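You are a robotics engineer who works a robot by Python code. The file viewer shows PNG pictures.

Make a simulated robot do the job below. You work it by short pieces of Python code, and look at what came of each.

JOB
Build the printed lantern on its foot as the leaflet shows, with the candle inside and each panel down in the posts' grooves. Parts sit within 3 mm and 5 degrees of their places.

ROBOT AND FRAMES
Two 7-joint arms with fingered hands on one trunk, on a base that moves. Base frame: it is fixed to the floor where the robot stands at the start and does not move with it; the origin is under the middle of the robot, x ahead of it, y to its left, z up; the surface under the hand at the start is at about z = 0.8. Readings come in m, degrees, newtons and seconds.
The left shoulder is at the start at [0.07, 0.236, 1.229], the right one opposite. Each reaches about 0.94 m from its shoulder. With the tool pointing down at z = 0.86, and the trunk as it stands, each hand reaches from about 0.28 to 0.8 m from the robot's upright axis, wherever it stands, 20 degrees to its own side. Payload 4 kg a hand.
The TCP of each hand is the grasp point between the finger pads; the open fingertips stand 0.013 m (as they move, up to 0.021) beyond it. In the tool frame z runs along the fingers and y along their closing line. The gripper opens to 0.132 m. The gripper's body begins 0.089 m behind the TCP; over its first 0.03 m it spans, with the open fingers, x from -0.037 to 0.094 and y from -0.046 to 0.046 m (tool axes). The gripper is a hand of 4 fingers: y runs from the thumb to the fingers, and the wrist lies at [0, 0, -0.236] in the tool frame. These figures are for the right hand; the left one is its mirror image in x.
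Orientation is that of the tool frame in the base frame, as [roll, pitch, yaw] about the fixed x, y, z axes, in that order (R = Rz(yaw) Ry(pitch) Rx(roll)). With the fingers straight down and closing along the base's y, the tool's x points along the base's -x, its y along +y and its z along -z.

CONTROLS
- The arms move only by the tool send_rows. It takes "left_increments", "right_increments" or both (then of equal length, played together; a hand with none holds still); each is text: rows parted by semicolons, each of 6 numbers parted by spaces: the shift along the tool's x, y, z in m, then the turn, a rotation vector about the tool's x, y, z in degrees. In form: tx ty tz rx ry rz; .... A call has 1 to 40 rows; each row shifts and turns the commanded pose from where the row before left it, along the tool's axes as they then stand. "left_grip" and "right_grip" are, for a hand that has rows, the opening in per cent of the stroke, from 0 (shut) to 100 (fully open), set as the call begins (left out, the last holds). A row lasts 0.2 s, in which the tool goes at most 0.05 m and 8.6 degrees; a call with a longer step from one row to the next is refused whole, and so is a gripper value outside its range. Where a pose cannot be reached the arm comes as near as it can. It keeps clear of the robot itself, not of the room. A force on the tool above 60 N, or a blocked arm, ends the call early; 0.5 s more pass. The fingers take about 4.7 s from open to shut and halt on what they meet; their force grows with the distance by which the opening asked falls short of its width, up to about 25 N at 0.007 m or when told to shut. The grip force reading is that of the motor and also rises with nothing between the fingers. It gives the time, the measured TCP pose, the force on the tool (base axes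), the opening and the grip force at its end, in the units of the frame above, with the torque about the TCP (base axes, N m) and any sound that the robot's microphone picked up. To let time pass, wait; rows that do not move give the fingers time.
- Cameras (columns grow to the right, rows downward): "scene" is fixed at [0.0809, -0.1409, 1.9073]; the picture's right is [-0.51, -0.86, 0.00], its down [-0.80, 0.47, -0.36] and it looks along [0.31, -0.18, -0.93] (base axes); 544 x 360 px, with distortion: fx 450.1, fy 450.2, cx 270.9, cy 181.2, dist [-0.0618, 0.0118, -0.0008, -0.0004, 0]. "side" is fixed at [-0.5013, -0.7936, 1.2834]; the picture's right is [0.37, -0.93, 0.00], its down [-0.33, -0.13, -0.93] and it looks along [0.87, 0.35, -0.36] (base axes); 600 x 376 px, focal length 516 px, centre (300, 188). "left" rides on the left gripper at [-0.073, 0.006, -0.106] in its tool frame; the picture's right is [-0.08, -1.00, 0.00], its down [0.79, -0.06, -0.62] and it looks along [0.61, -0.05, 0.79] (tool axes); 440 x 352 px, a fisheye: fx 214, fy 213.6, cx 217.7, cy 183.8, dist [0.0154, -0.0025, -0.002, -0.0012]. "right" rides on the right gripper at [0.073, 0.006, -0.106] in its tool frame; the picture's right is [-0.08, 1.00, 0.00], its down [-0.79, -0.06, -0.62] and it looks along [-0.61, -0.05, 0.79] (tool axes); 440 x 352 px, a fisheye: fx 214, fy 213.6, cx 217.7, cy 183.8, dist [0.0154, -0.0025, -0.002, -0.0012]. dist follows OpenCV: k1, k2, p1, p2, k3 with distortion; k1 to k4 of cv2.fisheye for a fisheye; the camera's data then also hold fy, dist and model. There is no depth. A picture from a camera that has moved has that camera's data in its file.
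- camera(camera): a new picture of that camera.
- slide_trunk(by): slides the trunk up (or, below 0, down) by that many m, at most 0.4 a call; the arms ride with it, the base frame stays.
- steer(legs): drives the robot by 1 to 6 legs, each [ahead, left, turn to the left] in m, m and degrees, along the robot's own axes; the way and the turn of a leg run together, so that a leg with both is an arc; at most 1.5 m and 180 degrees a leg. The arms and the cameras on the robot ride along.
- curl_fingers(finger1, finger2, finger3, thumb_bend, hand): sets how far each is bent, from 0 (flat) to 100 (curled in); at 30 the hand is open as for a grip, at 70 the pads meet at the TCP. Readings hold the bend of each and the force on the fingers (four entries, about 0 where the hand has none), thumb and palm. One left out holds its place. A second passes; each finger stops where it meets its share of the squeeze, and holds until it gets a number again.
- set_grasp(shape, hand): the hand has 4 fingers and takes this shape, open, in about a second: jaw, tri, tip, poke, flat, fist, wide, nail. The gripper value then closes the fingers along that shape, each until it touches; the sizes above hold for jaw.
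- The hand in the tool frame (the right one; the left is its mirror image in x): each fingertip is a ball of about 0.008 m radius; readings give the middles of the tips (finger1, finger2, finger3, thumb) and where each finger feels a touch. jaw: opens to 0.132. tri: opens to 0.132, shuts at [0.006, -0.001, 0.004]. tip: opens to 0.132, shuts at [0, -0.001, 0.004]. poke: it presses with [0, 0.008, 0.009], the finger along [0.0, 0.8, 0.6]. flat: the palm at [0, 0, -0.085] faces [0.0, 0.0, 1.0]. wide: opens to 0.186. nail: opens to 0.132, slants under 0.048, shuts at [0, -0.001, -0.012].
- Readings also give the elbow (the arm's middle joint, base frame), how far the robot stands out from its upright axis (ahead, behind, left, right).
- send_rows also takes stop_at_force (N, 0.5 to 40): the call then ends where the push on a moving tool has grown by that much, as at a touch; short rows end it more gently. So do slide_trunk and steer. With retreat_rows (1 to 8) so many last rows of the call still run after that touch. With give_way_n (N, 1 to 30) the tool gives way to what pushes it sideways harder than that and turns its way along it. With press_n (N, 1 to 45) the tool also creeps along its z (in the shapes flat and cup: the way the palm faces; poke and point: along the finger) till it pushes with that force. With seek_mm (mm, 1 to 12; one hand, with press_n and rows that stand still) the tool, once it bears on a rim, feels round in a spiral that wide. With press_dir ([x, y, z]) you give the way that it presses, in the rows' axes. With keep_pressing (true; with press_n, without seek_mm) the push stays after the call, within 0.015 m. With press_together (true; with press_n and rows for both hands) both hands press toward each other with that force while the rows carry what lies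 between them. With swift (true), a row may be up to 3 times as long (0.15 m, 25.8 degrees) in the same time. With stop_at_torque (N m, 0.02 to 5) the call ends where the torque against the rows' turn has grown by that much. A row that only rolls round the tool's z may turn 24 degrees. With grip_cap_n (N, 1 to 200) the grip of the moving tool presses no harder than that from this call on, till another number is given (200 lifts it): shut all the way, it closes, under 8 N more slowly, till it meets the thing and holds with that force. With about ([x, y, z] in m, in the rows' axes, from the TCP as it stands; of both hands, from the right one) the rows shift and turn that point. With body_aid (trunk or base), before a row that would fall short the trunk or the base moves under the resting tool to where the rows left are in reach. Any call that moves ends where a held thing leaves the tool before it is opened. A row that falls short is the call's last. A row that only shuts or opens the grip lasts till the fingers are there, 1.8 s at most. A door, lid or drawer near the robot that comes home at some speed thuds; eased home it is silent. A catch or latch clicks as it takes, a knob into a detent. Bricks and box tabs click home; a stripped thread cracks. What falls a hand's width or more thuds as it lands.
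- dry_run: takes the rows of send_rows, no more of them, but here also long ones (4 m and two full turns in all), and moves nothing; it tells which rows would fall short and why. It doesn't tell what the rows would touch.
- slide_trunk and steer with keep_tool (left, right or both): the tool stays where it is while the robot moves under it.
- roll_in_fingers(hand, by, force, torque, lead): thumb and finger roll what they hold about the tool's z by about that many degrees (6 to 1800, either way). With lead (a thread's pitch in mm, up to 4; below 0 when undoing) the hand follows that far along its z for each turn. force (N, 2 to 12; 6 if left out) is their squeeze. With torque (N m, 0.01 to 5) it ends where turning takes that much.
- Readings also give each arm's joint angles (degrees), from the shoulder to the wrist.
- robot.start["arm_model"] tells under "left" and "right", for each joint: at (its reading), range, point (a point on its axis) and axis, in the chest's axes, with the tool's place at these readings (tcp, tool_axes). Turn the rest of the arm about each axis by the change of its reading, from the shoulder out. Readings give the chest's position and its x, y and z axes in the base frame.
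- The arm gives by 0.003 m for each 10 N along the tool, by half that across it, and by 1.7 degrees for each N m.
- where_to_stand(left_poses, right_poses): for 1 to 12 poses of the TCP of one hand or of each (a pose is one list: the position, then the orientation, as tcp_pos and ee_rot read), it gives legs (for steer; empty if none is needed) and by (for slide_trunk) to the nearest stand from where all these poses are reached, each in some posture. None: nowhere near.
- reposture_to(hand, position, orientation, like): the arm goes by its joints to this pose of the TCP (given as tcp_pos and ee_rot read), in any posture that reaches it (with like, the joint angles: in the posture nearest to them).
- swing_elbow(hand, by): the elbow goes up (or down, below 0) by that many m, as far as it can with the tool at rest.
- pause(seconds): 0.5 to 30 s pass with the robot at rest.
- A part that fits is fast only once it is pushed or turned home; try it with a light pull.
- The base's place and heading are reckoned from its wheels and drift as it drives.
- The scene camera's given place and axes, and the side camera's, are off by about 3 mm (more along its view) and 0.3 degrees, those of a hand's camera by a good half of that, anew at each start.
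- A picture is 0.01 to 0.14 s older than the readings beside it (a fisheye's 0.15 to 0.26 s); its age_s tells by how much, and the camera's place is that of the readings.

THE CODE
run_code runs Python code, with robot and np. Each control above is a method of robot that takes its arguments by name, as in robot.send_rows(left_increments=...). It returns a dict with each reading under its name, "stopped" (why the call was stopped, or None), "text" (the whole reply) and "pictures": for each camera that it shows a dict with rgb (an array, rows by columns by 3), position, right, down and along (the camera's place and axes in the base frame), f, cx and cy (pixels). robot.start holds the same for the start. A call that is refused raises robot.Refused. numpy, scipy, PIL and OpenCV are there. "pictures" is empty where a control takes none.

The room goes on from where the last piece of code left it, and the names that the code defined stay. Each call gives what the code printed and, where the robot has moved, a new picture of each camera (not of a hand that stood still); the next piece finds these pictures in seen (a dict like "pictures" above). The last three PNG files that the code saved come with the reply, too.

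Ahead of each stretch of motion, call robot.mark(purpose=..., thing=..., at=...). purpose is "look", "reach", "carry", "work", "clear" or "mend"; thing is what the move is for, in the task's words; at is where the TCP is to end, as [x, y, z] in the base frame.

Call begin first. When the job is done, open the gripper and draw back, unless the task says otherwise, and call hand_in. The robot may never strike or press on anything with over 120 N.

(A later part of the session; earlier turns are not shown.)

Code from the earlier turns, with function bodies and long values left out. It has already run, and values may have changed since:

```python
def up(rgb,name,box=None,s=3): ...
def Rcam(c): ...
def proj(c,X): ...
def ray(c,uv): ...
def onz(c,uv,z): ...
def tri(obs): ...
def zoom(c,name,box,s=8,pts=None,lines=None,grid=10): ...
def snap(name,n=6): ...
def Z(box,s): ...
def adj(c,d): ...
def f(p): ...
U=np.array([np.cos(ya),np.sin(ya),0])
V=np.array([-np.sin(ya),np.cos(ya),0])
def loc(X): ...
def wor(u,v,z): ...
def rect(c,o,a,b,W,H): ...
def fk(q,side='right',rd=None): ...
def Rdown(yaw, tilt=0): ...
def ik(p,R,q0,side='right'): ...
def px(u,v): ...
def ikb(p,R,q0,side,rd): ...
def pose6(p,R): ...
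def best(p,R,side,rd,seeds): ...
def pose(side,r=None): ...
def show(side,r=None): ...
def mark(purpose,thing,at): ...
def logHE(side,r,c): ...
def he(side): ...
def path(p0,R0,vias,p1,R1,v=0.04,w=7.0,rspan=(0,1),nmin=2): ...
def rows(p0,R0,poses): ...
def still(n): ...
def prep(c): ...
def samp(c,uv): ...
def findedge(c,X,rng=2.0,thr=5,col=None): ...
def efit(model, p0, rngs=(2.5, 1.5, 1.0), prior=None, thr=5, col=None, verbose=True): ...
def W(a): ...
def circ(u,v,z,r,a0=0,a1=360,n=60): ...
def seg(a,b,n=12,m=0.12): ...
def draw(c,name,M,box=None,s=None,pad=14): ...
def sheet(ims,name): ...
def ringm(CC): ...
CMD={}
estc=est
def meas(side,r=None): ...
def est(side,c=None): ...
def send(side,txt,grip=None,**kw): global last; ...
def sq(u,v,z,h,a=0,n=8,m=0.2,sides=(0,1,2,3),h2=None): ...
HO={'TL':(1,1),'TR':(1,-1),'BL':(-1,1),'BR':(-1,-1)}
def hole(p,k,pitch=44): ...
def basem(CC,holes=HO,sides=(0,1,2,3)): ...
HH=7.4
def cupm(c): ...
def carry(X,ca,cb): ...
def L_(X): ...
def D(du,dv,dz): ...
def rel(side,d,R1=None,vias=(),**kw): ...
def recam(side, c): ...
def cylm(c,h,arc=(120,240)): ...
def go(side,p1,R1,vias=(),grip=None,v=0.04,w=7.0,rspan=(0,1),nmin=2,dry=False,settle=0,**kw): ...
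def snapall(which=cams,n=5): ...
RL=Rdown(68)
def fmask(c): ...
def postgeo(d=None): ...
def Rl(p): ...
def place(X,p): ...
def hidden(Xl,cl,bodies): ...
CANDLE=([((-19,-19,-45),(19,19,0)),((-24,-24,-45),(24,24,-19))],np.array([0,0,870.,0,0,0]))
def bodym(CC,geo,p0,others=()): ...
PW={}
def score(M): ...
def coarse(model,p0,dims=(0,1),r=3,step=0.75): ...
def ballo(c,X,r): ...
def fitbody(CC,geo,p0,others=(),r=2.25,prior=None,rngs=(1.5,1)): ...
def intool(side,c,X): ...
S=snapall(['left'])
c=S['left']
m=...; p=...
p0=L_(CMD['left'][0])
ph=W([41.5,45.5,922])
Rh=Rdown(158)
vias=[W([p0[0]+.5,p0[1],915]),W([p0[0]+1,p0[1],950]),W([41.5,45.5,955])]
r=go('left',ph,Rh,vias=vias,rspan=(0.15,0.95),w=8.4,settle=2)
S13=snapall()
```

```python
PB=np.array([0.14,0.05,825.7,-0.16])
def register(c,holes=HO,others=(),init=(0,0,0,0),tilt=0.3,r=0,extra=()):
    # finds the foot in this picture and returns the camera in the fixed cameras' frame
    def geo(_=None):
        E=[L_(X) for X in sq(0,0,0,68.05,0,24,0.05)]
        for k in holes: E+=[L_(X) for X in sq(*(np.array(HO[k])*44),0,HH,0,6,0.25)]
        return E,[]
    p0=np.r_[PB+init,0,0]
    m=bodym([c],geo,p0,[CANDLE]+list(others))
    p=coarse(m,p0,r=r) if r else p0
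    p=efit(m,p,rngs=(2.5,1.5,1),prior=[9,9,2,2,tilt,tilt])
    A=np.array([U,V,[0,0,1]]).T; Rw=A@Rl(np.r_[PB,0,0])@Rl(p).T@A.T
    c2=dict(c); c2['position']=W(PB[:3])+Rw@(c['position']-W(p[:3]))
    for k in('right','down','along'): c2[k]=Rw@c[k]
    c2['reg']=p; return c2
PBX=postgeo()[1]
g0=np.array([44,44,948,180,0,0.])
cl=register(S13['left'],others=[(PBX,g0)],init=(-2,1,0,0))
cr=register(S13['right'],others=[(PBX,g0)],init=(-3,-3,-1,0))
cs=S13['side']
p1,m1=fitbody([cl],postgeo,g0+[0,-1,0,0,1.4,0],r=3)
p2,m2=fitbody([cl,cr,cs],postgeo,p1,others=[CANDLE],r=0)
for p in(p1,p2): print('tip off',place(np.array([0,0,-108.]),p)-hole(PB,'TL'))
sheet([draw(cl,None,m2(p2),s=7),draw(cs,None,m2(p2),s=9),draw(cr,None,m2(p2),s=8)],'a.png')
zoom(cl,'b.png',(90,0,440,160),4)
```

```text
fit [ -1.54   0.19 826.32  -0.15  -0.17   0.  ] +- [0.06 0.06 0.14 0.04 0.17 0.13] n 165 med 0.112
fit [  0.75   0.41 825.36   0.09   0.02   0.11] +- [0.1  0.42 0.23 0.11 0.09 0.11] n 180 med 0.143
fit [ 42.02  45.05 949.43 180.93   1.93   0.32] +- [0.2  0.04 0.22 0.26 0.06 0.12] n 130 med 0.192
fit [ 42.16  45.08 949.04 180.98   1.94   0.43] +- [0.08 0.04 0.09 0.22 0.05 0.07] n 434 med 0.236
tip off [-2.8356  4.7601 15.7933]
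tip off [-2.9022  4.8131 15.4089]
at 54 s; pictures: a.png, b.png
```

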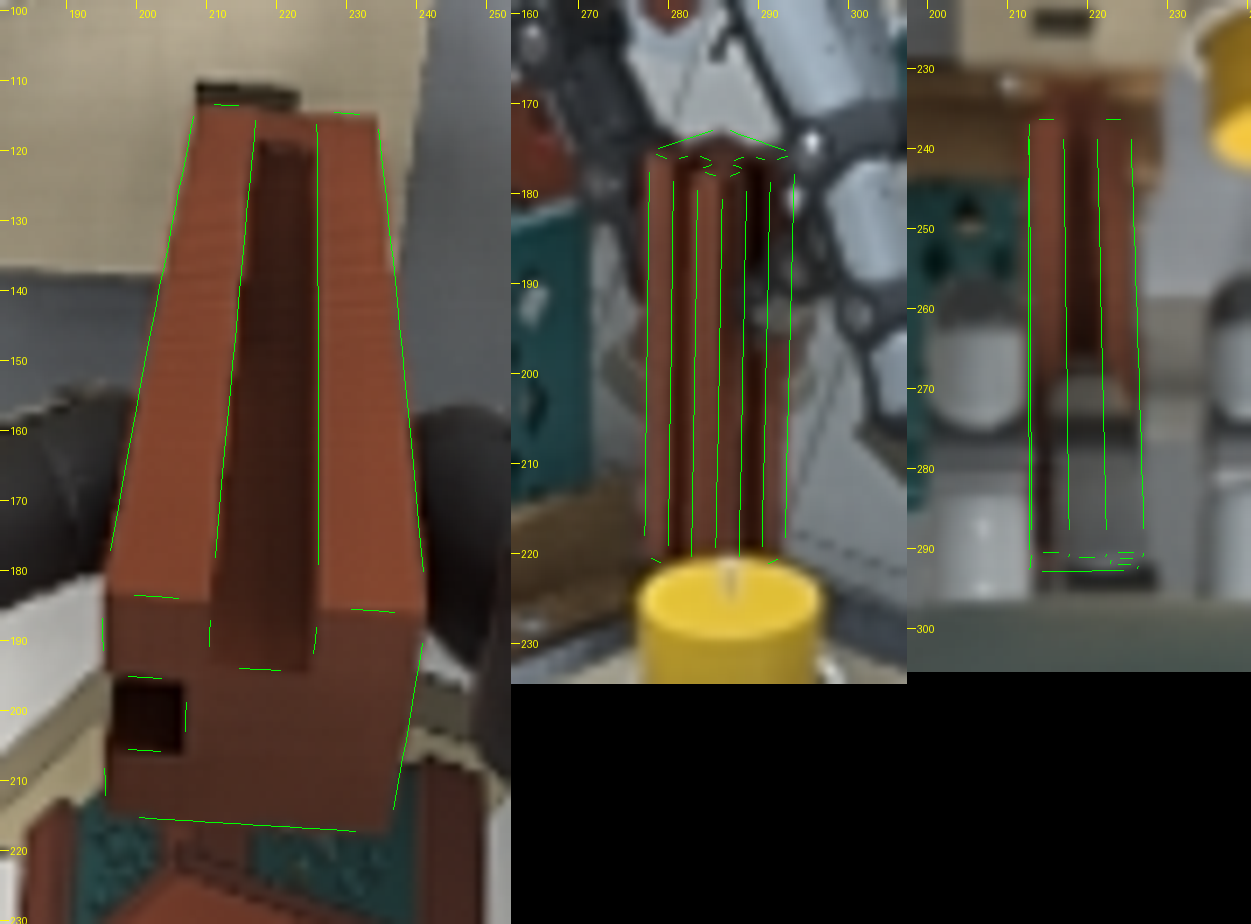

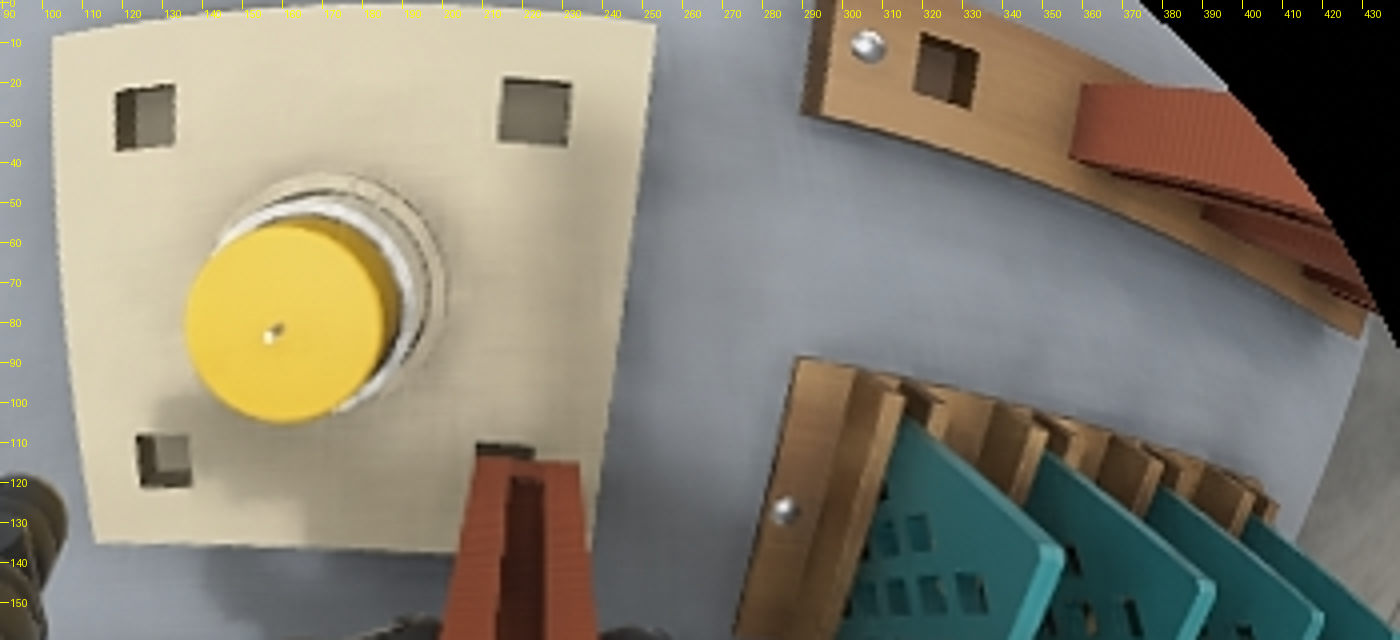

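```python
AL=np.array([U,V,[0,0,1]]).T
def correct(side,creg,p,pt):
    # tool pose that takes the held body from pose p to pose pt
    tc,_=estc(side,creg); Rw=AL@Rl(pt)@Rl(p).T@AL.T
    t2=W(pt[:3])+Rw@(tc-W(p[:3]))
    return CMD[side][0]+(t2-tc),Rw@CMD[side][1]
def postgoal(k,h): return np.r_[hole(PB,k)+[0,0,96+h],{'TL':180,'TR':90,'BR':0,'BL':-90}[k]+PB[3],0,0]
PLACED={}
def seepost(k,g,name='a.png',r=2.25,init=(-1.5,0.5,0.5,0),use=('left','right','side')):
    S=snapall(['left','right','side']); oth=[(PBX,x) for x in PLACED.values()]
    cl=register(S['left'],others=oth+[(PBX,g)],init=init); cr=register(S['right'],others=oth+[(PBX,g)],init=(0.6,0.3,-.3,0)); cs=S['side']
    p1,m1=fitbody([cl],postgeo,g,others=oth+[CANDLE],r=r)
    CC=[c for n,c in zip(('left','right','side'),(cl,cr,cs)) if n in use]
    p2,m2=fitbody(CC,postgeo,p1,others=oth+[CANDLE],r=0,rngs=(1.2,0.8))
    for p in(p1,p2): print('tip off',place(np.array([0,0,-108.]),p)-hole(PB,k))
    m2=bodym([cl,cr,cs],postgeo,p2,oth+[CANDLE])
    sheet([draw(c,None,m2(p2),s=s) for c,s in((cl,6),(cs,8),(cr,7))],name)
    return cl,p2
pp,Rp=correct('left',cl,p2,postgoal('TL',15))
r=go('left',pp,Rp,v=0.006,settle=2)
cl,p2=seepost('TL',postgoal('TL',15))
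```

```text
t 55.5 stop None | loc [ 43.1  43.8 910.1] rot [178.2, -0.1, -23.2] F [0.5, 0.5, -0.6] M [0.0, -0.02, -0.02] w 0.0178 g 18.1 ff [0.0, 17.2, 0.1, 0.0, 15.9, 0.0]
   cmd [ 43.5  43.8 909.9] meas [ 43.1  44.6 910.2] [178.12  -0.11 -23.22]
fit [ -1.05   1.25 826.86  -0.29  -0.29   0.2 ] +- [0.06 0.06 0.15 0.05 0.18 0.13] n 153 med 0.152
fit [  0.64   0.83 825.14   0.15  -0.08   0.23] +- [0.1  0.43 0.23 0.1  0.11 0.12] n 167 med 0.127
fit [ 43.65  43.48 936.69 179.75  -0.08   0.14] +- [0.2  0.04 0.21 0.27 0.06 0.14] n 125 med 0.191
fit [ 43.39  43.5  936.78 180.13  -0.02  -0.19] +- [0.09 0.04 0.1  0.23 0.06 0.09] n 391 med 0.231
tip off [-0.8664 -0.6071  2.9915]
tip off [-0.5219 -0.4517  3.0854]
at 56 s; pictures: scene, left, side, a.png
```

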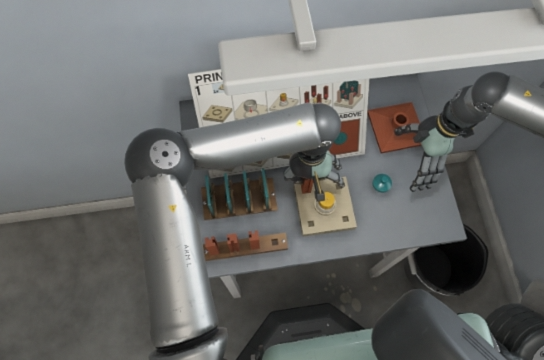

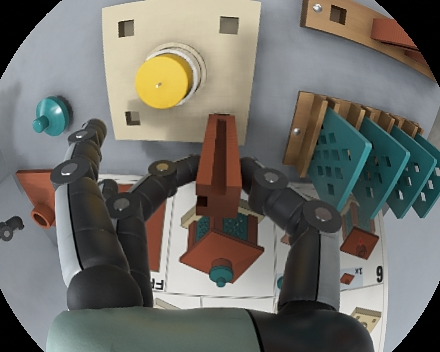

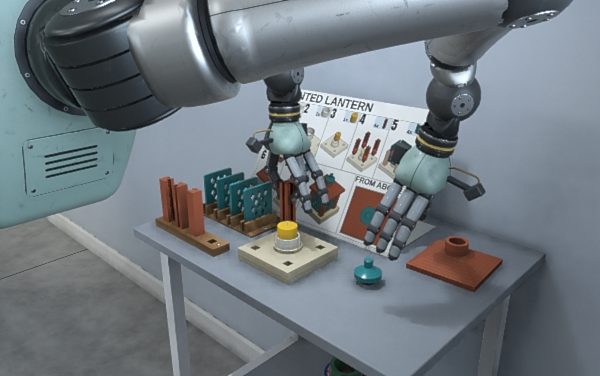

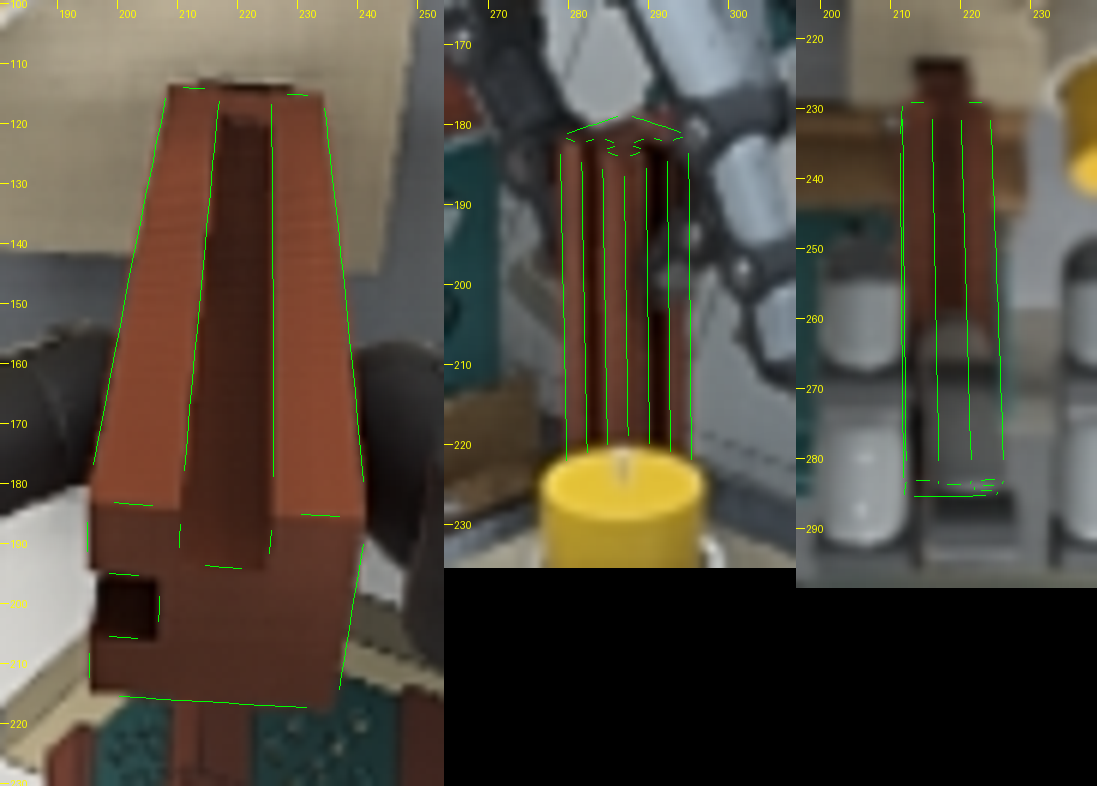

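```python
def steps(side,L,grip=None,**kw):
    p,R=CMD[side]; return send(side,rows(p,R,[(p+D(*d),R) for d in L]),grip,**kw)
def insert(side,du,dv,dz,f=3,**kw):
    zs=[0.3,1.3,2.8,4.8]; 
    while zs[-1]<dz-3.5: zs.append(min(zs[-1]+4.5,dz-3))
    zs+= [dz-1,dz+1,dz+2.5]
    return steps(side,[(du,dv,-z) for z in zs],stop_at_force=f,**kw)
r=insert('left',0.7,0.5,15)
cl,p2=seepost('TL',postgoal('TL',15-(910.0-L_(CMD['left'][0])[2])))
print(p2)
```

```text
t 58.0 stop stopped in row 9 (left hand): the force on the tool changed by as much as was asked; the commanded pose now lies on the row's line, as far along as the tool got | loc [ 45.6  44.4 895.3] rot [178.0, -0.3, -23.3] F [0.2, -0.4, 0.0] M [0.04, 0.01, -0.01] w 0.0179 g 18.1 ff [0.1, 18.2, 0.0, 0.0, 16.3, 0.1]
   cmd [ 44.1  44.6 892.5] meas [ 45.7  44.8 895. ] [178.11  -0.23 -23.21]
fit [  0.47   1.14 825.76   0.02  -0.06   0.1 ] +- [0.06 0.06 0.13 0.05 0.16 0.12] n 151 med 0.159
fit [  0.32   0.64 825.29   0.08  -0.12   0.22] +- [0.11 0.44 0.25 0.11 0.11 0.13] n 154 med 0.148
fit [ 45.71  43.32 921.74 180.32   0.17   0.54] +- [0.2  0.04 0.22 0.27 0.06 0.11] n 130 med 0.159
fit [ 45.1   43.37 922.24 180.68   0.21   0.21] +- [0.08 0.04 0.09 0.24 0.06 0.08] n 358 med 0.241
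tip off [  0.4234  -0.2825 -11.9588]
tip off [  0.4458  -0.1603 -11.4607]
[ 45.1022  43.3734 922.2379 180.6793   0.2086   0.2089]
at 58 s; pictures: scene, left, side, a.png
```

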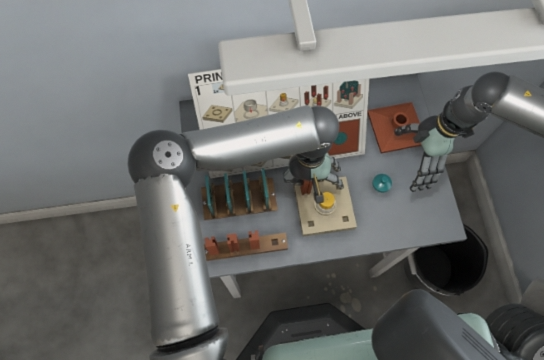

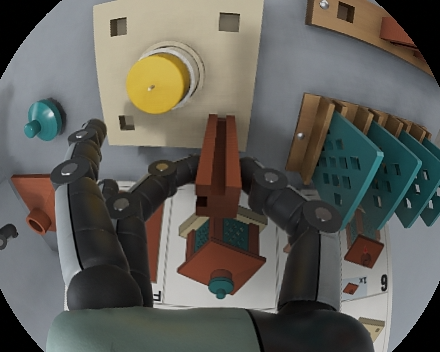

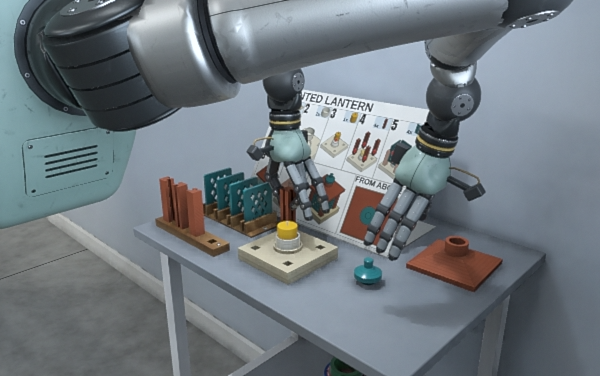

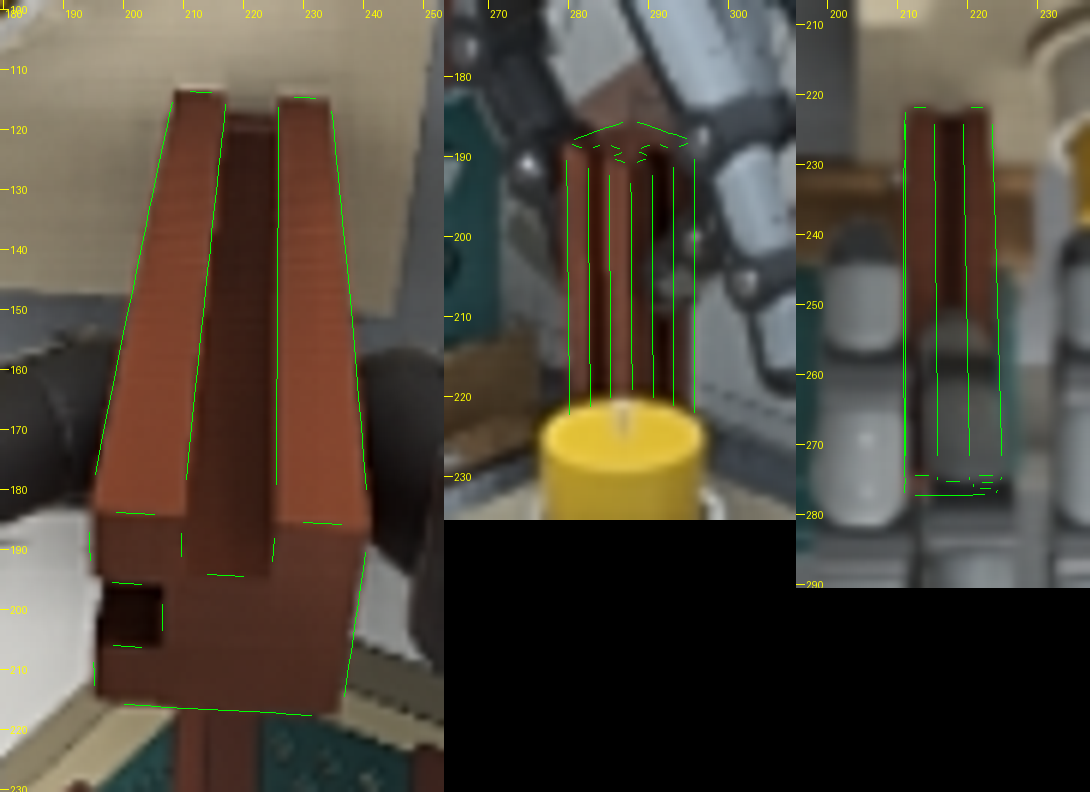

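```python
PLACED['TL']=p2.copy()
RACK={k:PW[k]+[-2.2,0.8,0,0,0,0] for k in (1,2,3)}
def release_and_reach(k,name,prev):
    p0=L_(CMD['left'][0]); t=RACK[k]
    mark('clear',prev,W([p0[0],p0[1],950]))
    send('left',still(1),grip=31)
    mark('reach',name,W([t[0]+.5,t[1],888]))
    go('left',W([t[0]+.5,t[1],902]),RL,vias=[W([p0[0],p0[1],925]),W([p0[0],p0[1],975]),W([t[0],t[1],975]),W([t[0]+.5,t[1],915])],rspan=(0.15,0.82),w=8.4,settle=2)
def takepost(k,name):
    c=snapall(['left'])['left']; oth=[(PBX,RACK[j]) for j in RACK if j!=k]
    p,m=fitbody([c],postgeo,RACK[k],others=oth,r=3,prior=[9,9,.5,9,9,9])
    q=intool('left',c,place(np.array([0,0,-30.]),p)); print('pinch point in tool',q)
    draw(c,'a.png',m(p),pad=40,s=5)
    assert abs(q[0])<4 and abs(q[1])<4 and 14<q[2]<23
    pc,R=CMD['left']; go('left',pc+R@(q-[0,1.0,4.0])/1000,RL,v=0.007,grip=26)
    r=send('left',still(1),grip=0,grip_cap_n=18); print(r['left_fingertips'],r.get('left_touch'))
    c=snapall(['left'])['left']; p,m=fitbody([c],postgeo,p,others=oth,r=3,prior=[9,9,.5,9,9,9])
    print('in tool',intool('left',c,place(np.array([0,0,-30.]),p)),intool('left',c,place(np.array([0,0,-108.]),p)))
    draw(c,'b.png',m(p),pad=40,s=5)
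    return c,p
release_and_reach(2,'second post','first post')
cg,pg=takepost(2,'second post')
```

```text
t 59.8 stop None | loc [ 45.6  44.5 895.2] rot [178.0, -0.1, -23.1] F [0.2, 0.0, 0.2] M [-0.01, 0.01, 0.0] w 0.0416 g 0.1 ff [0.0, 0.0, 0.0, 0.0, 0.0, 0.0]
   cmd [ 45.7  44.8 895. ] meas [ 45.7  44.8 895. ] [178.1   -0.13 -23.1 ]
t 64.0 stop None | loc [-77.1 238.5 900.8] rot [-179.9, -0.2, -111.7] F [1.2, -0.9, 0.7] M [0.01, -0.01, -0.01] w 0.0416 g 0.0 ff [0.0, 0.0, 0.1, 0.0, 0.0, 0.1]
   cmd [-76.3 240.  902. ] meas [-78.  238.3 901.2] [-179.95   -0.16 -111.7 ]
fit [-77.05 239.24 914.12  89.34  -0.05   0.25] +- [0.04 0.18 0.23 0.23 0.24 0.07] n 148 med 0.196
pinch point in tool [-1.048  -1.8548 17.3905]
t 65.1 stop None | loc [-75.5 239.3 888.7] rot [-180.0, -0.1, -112.0] F [-0.1, -0.6, -0.6] M [-0.02, 0.02, 0.01] w 0.0332 g 0.1 ff [0.0, 0.0, 0.1, 0.0, 0.0, 0.1]
   cmd [-74.1 240.5 888.3] meas [-75.2 239.5 888.2] [-179.98   -0.12 -112.05]
t 66.6 stop None | loc [-75.3 239.3 888.4] rot [-180.0, -0.1, -112.0] F [0.3, -0.1, -1.2] M [0.0, -0.02, 0.04] w 0.0171 g 17.7 ff [0.0, 17.1, 0.0, 0.1, 15.9, 0.1]
   cmd [-74.5 240.1 888.3] meas [-75.1 239.4 888. ] [-179.98   -0.12 -112.04]
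[[-0.0225, 0.0896, -0.0025], [-0.0008, 0.015, 0.0051], [0.0233, 0.0927, -0.004], [0.0002, -0.0171, 0.0029]] [None, [-0.0004, 0.0107, 0.0049], None, [-0.0002, -0.0111, 0.0026]]
fit [-75.41 239.29 913.99  90.02  -0.23   0.43] +- [0.04 0.19 0.2  0.28 0.13 0.08] n 121 med 0.207
in tool [0.3887 0.7235 3.5659] [ 0.5064  1.3649 81.5632]
at 67 s; pictures: scene, left, side, a.png, b.png
```

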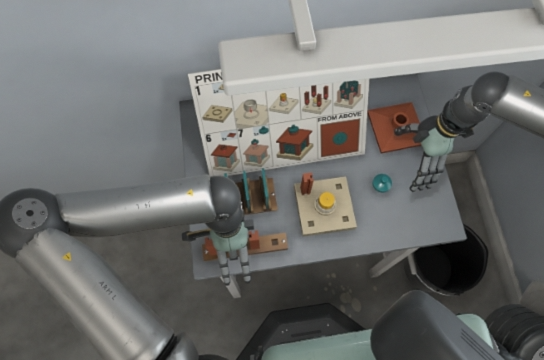

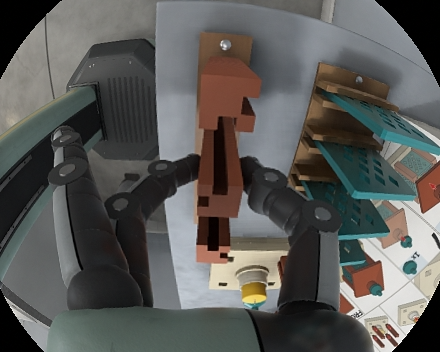

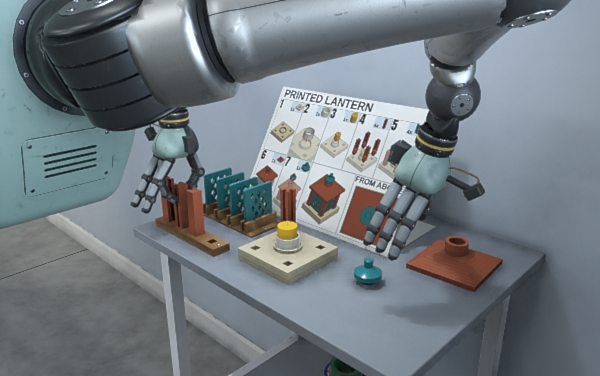

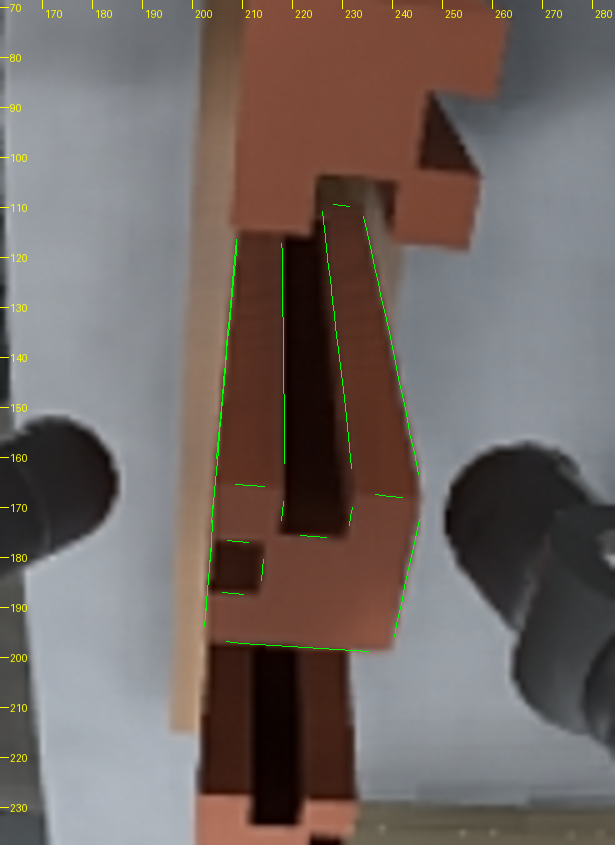

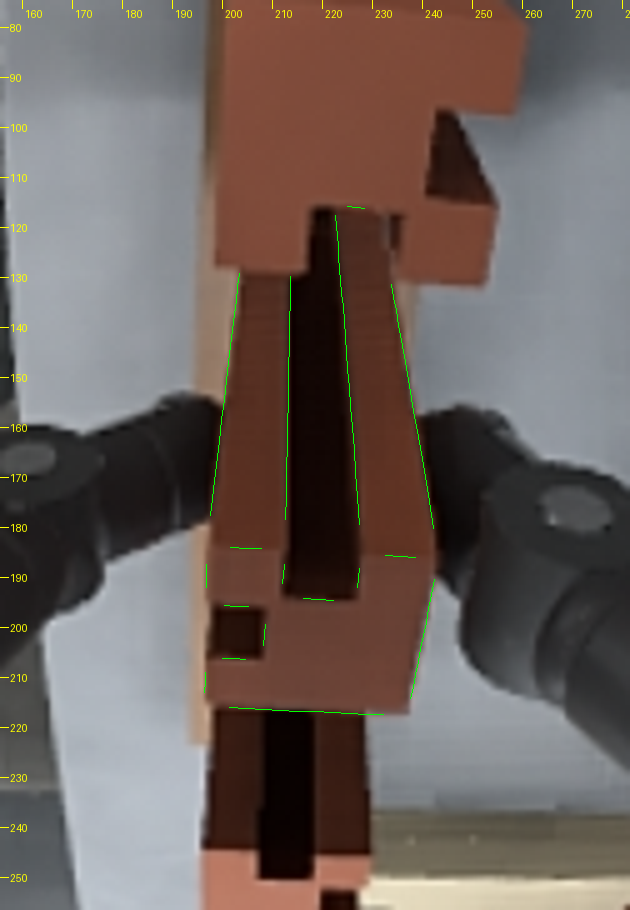

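```python
PANB=([((-37,-3,-96),(37,3,0))]); PANR={i:np.array([54,145+46*(4-i),900,0,0,0.]) for i in (1,2,3,4)}
PANP={}
def obstacles(): return [(PBX,x) for x in list(RACK.values())+list(PLACED.values())]+[CANDLE,([((-2,-2,0),(2,2,9))],CANDLE[1])]+[(PANB,x) for x in list(PANR.values())+list(PANP.values())]
def clearance(side,Xtool,p1,R1,vias,rspan=(0,1),obs_=None):
    p0,R0=CMD[side]; best=(1e9,None)
    for p,R in path(p0,R0,vias,p1,R1,0.008,2,rspan):
        X=L_(p+Xtool@R.T/1000)
        for B,q in obs_ or obstacles():
            x=(X-q[:3])@Rl(q)
            for lo,hi in B:
                d=np.linalg.norm(np.maximum(np.maximum(np.array(lo)-x,x-np.array(hi)),0),axis=1).min()
                if d<best[0]: best=(round(d,1),np.round(L_(p)),np.round(q[:3]))
    return best
POSTX=np.array([(x,y,z) for x in(-11,0,11) for y in(-11,0,11) for z in np.linspace(-26,82,12)])
def plan(side,c,p,goal,off=(-0.8,0.8,0.4)):
    g=goal.copy(); g[:3]+=off
    tc,Rt=estc(side,c); Rw=AL@Rl(g)@Rl(p).T@AL.T
    return W(g[:3])+Rw@(tc-W(p[:3])),Rw@Rt
RACK.pop(2)
pp,Rp=plan('left',cg,pg,postgoal('TR',21)); a=L_(CMD['left'][0]); b=L_(pp)
vias=[W([a[0],a[1],935]),W([a[0],a[1],1030]),W([*(a[:2]*.6+b[:2]*.4),1035]),W([b[0],b[1],1025]),W([b[0],b[1],935])]
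print(clearance('left',POSTX,pp,Rp,vias)); assert clearance('left',POSTX,pp,Rp,vias)[0]>8
assert go('left',pp,Rp,vias=vias,dry=True)
mark('carry','second post',pp-[0,0,.021])
r=go('left',pp,Rp,vias=vias,settle=2)
cl,p2=seepost('TR',postgoal('TR',21),r=3,init=(-.8,.8,.4,0))
```

```text
(np.float64(12.3), array([ 44., -43., 917.]), array([  0.,   0., 870.]))
15 rows: every row is in reach
t 70.5 stop None | loc [ 43.5 -42.  916.3] rot [-179.3, 0.3, -112.0] F [0.6, -0.3, -0.7] M [0.01, 0.05, -0.02] w 0.017 g 18.1 ff [0.1, 17.4, 0.0, 0.1, 15.9, 0.0]
   cmd [ 43.9 -42.9 916.7] meas [ 43.9 -42.8 916.5] [-179.24    0.33 -112.02]
fit [  0.62  -0.34 827.29  -0.24   0.11   0.14] +- [0.09 0.11 0.17 0.08 0.18 0.22] n 125 med 0.152
fit [  0.64   0.7  825.27   0.14  -0.11   0.01] +- [0.1  0.43 0.26 0.11 0.13 0.14] n 139 med 0.107
fit [ 42.2  -43.59 941.98  90.28   0.87  -1.26] +- [0.04 0.21 0.22 0.27 0.13 0.06] n 125 med 0.213
fit [ 42.31 -43.86 941.65  90.96   0.89  -1.32] +- [0.04 0.08 0.07 0.21 0.1  0.05] n 332 med 0.21
tip off [0.5696 2.1306 8.3197]
tip off [0.783  1.8859 7.9967]
at 71 s; pictures: scene, left, side, a.png
```

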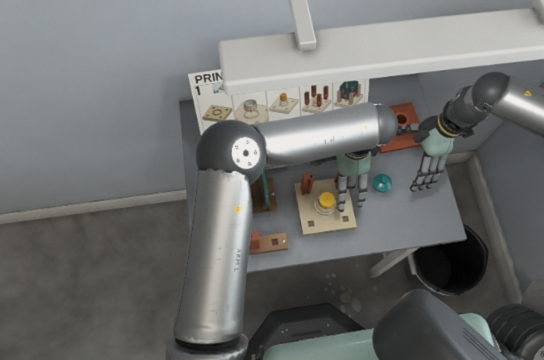

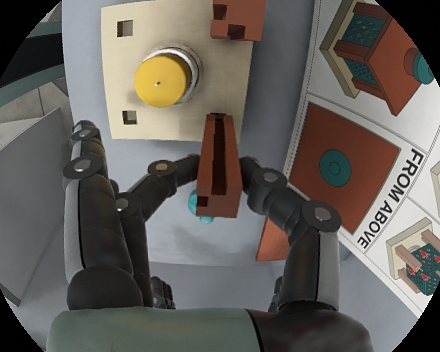

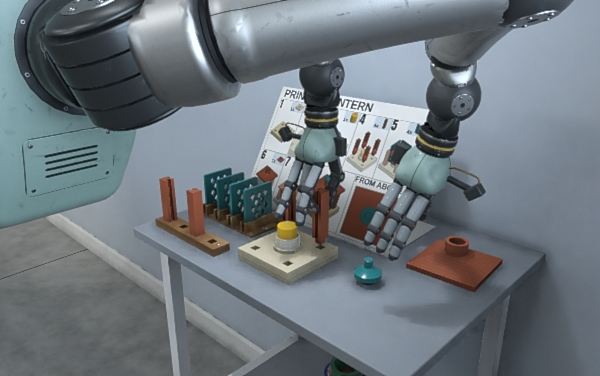

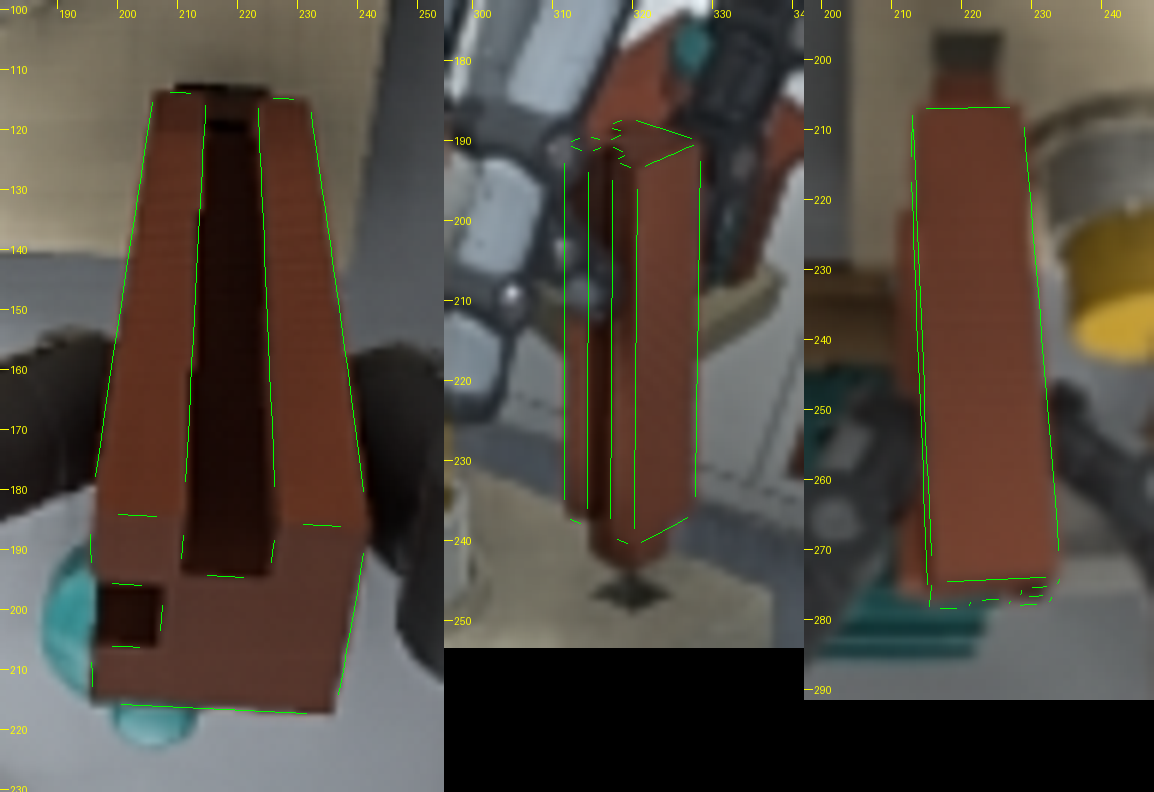

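```python
pp,Rp=correct('left',cl,p2,postgoal('TR',13.5))
r=go('left',pp,Rp,v=0.006,settle=2)
cl,p2=seepost('TR',postgoal('TR',13.5),init=(.3,0,1,0))
```

```text
t 71.4 stop None | loc [ 45.8 -43.1 909.7] rot [179.2, -0.9, -113.1] F [-0.8, 0.7, -0.9] M [0.01, -0.02, -0.03] w 0.017 g 17.4 ff [0.0, 17.3, 0.0, 0.0, 16.0, 0.1]
   cmd [ 45.  -43.5 910.1] meas [ 45.2 -42.6 910.2] [ 179.29   -0.87 -113.07]
fit [ -0.89   1.37 827.22  -0.08  -0.05   0.03] +- [0.08 0.07 0.16 0.06 0.14 0.19] n 127 med 0.145
fit [  0.39   0.75 825.66   0.12  -0.11  -0.13] +- [0.1  0.43 0.25 0.11 0.13 0.14] n 143 med 0.108
fit [ 44.77 -43.56 935.85  89.04  -0.07   0.28] +- [0.04 0.19 0.2  0.26 0.13 0.06] n 134 med 0.203
fit [ 44.82 -43.57 935.76  89.43  -0.     0.28] +- [0.04 0.08 0.07 0.21 0.08 0.05] n 331 med 0.223
tip off [0.2244 0.3816 2.154 ]
tip off [0.2793 0.4925 2.0639]
at 71 s; pictures: scene, left, side, a.png
```

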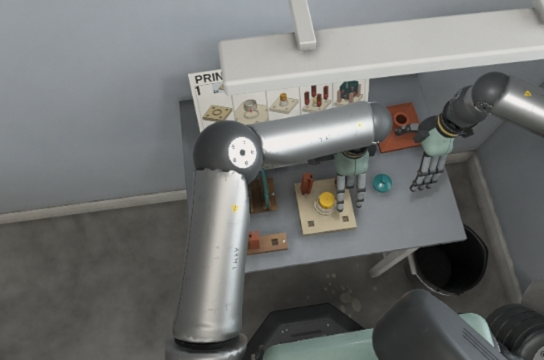

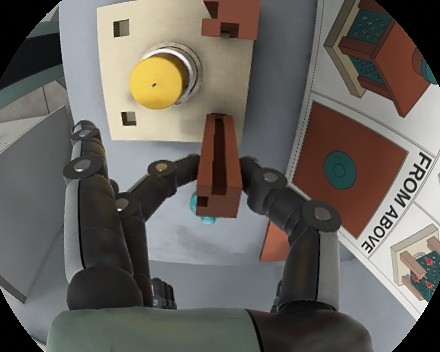

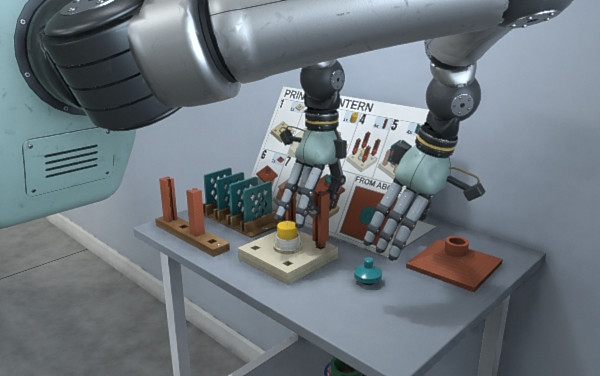

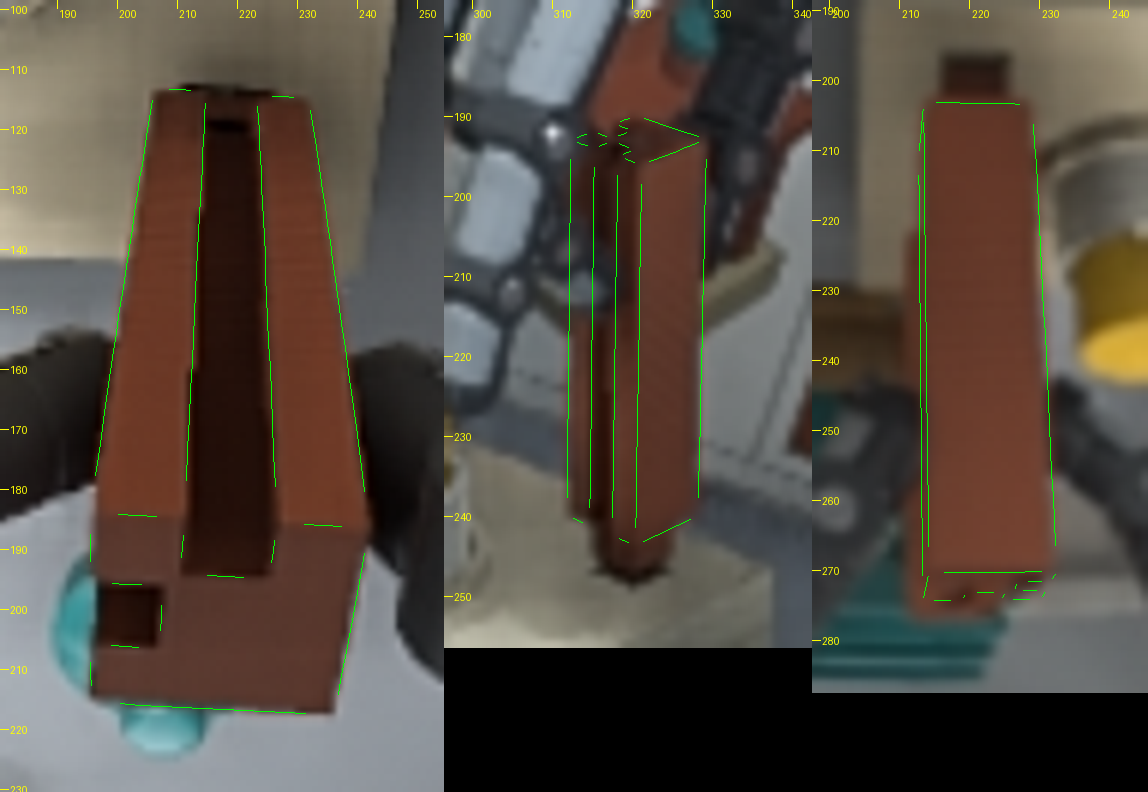

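```python
z0=L_(CMD['left'][0])[2]
r=insert('left',-0.4,-0.4,14)
cl,p2=seepost('TR',postgoal('TR',14-(z0-L_(CMD['left'][0])[2])),init=(0,.5,1,0)); print(p2)
```

```text
t 74.0 stop stopped in row 9 (left hand): the force on the tool changed by as much as was asked; the commanded pose now lies on the row's line, as far along as the tool got | loc [ 44.  -44.4 895.3] rot [179.2, -0.9, -113.1] F [0.1, 0.1, 0.7] M [0.01, 0.04, 0.03] w 0.0175 g 18.1 ff [0.1, 18.6, 0.0, 0.0, 16.5, 0.0]
   cmd [ 44.7 -43.6 893.7] meas [ 43.6 -44.3 895.4] [ 179.26   -0.92 -113.09]
fit [ -2.02   0.16 825.99  -0.14  -0.09   0.13] +- [0.08 0.08 0.14 0.07 0.14 0.18] n 122 med 0.105
fit [  0.4    0.55 825.44   0.14  -0.1    0.18] +- [0.11 0.43 0.28 0.13 0.13 0.18] n 121 med 0.144
fit [ 44.12 -44.64 922.1   89.     0.03   0.26] +- [0.04 0.22 0.22 0.28 0.12 0.06] n 125 med 0.189
fit [ 44.1  -44.86 921.9   88.68   0.23   0.32] +- [0.04 0.08 0.06 0.2  0.08 0.04] n 360 med 0.203
tip off [ -0.3788  -0.5169 -11.601 ]
tip off [ -0.5097  -0.3524 -11.7955]
[ 44.1025 -44.8587 921.902   88.6809   0.23     0.3158]
at 74 s; pictures: scene, left, side, a.png
```

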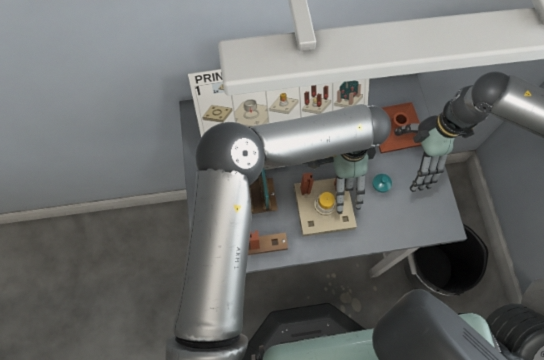

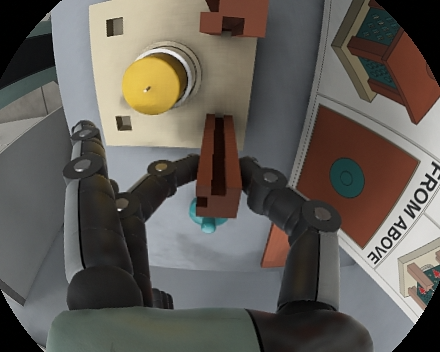

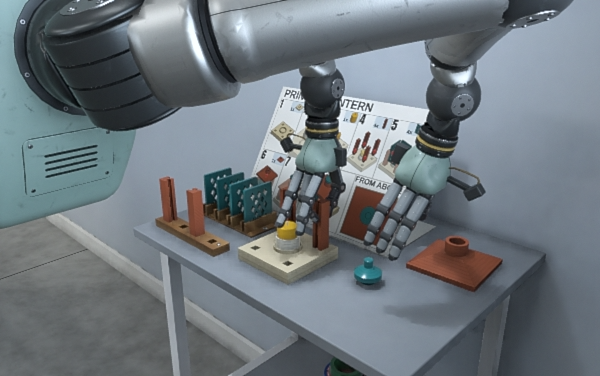

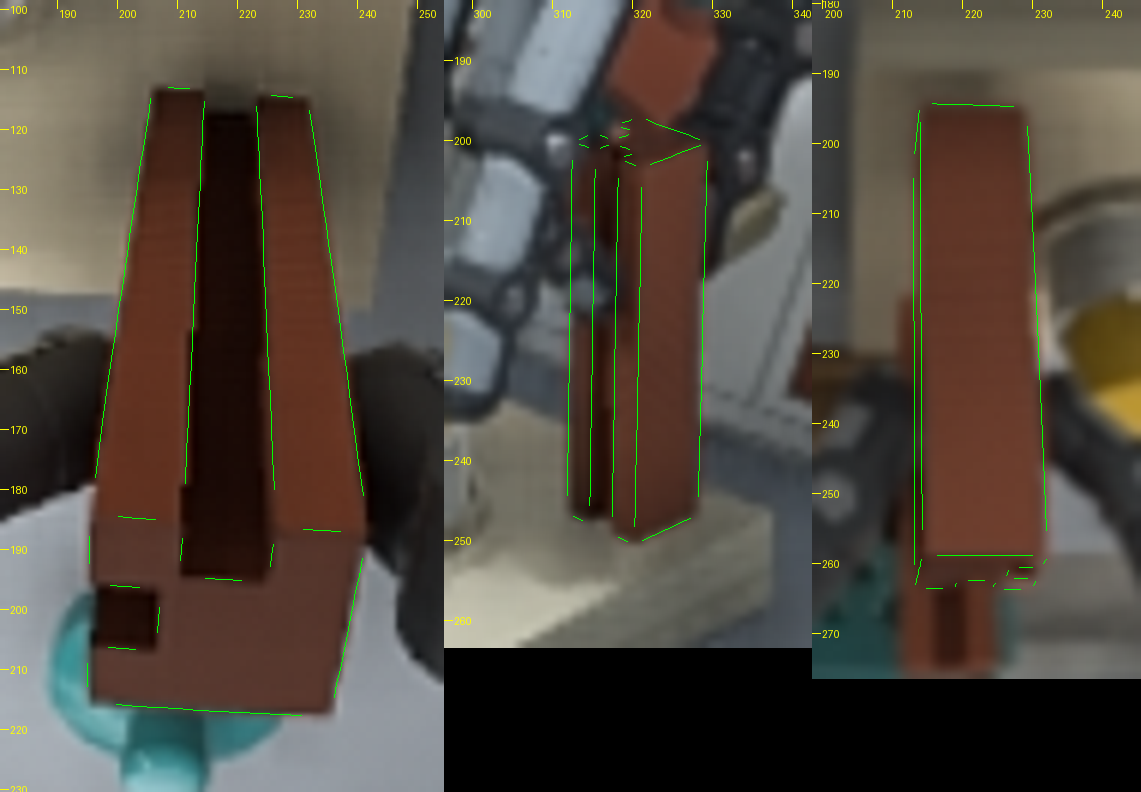

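```python
PLACED['TR']=p2.copy()
def takepost(k,name,yc=0.0):
    c=snapall(['left'])['left']; oth=[(PBX,RACK[j]) for j in RACK if j!=k]
    p,m=fitbody([c],postgeo,RACK[k],others=oth,r=3,prior=[9,9,.5,9,9,9])
    q=intool('left',c,place(np.array([0,0,-30.]),p)); print('pinch point in tool',q)
    draw(c,'a.png',m(p),pad=40,s=5)
    assert abs(q[0])<4 and abs(q[1])<4 and 14<q[2]<23
    pc,R=CMD['left']; go('left',pc+R@(q-[0,yc,4.0])/1000,RL,v=0.007,grip=26)
    r=send('left',still(1),grip=0,grip_cap_n=18); print(r['left_fingertips'],r.get('left_touch'))
    c=snapall(['left'])['left']; p,m=fitbody([c],postgeo,p,others=oth,r=3,prior=[9,9,.5,9,9,9])
    print('in tool',intool('left',c,place(np.array([0,0,-30.]),p)),intool('left',c,place(np.array([0,0,-108.]),p)))
    draw(c,'a.png',m(p),pad=40,s=5)
    return c,p
release_and_reach(3,'third post','second post')
cg,pg=takepost(3,'third post',-0.1)
```

```text
t 75.7 stop None | loc [ 44.1 -44.3 895.1] rot [179.3, -0.9, -113.1] F [0.4, 0.3, -0.8] M [0.05, 0.0, 0.01] w 0.042 g 0.1 ff [0.1, 0.1, 0.0, 0.1, 0.0, 0.0]
   cmd [ 43.6 -44.3 895.4] meas [ 43.7 -44.3 895.2] [ 179.32   -0.92 -113.08]
t 78.7 stop None | loc [-75.  190.6 902.1] rot [-179.8, 0.3, -112.0] F [-0.4, -0.4, -0.3] M [0.02, -0.02, 0.0] w 0.0421 g 0.0 ff [0.1, 0.0, 0.1, 0.1, 0.1, 0.1]
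   cmd [-76.2 190.3 902. ] meas [-75.  190.4 901.8] [-179.83    0.32 -111.98]
fit [-76.31 188.6  912.44   0.27   0.28   0.06] +- [0.04 0.2  0.26 0.26 0.13 0.06] n 139 med 0.184
pinch point in tool [ 1.6278  1.3154 19.0786]
t 80.0 stop None | loc [-75.7 189.  886.9] rot [179.9, -0.1, -112.1] F [-0.3, -0.1, -0.2] M [-0.03, 0.02, -0.01] w 0.0341 g 0.0 ff [0.0, 0.0, 0.1, 0.1, 0.0, 0.1]
   cmd [-77.2 188.7 886.8] meas [-75.7 189.4 887.1] [ 179.9    -0.08 -112.08]
t 81.5 stop None | loc [-75.6 189.  886.9] rot [179.9, -0.1, -112.1] F [0.4, -0.4, -0.4] M [0.01, 0.0, 0.03] w 0.017 g 17.9 ff [0.0, 15.8, 0.1, 0.0, 16.2, 0.0]
   cmd [-76.7 189.  886.9] meas [-75.6 189.4 887.1] [ 179.91   -0.09 -112.07]
[[-0.0235, 0.092, -0.0044], [0.0001, 0.0156, 0.0051], [0.0232, 0.0959, -0.0058], [0.0001, -0.0181, 0.0036]] [None, [0.0, 0.0099, 0.005], None, [0.0004, -0.0125, 0.0035]]
fit [-75.31 190.2  913.78  -1.84   0.15  -0.47] +- [0.05 0.24 0.24 0.29 0.16 0.06] n 124 med 0.179
in tool [-0.5158 -0.549   3.4322] [-0.8371 -1.2843 81.428 ]
at 81 s; pictures: scene, left, side, a.png
```

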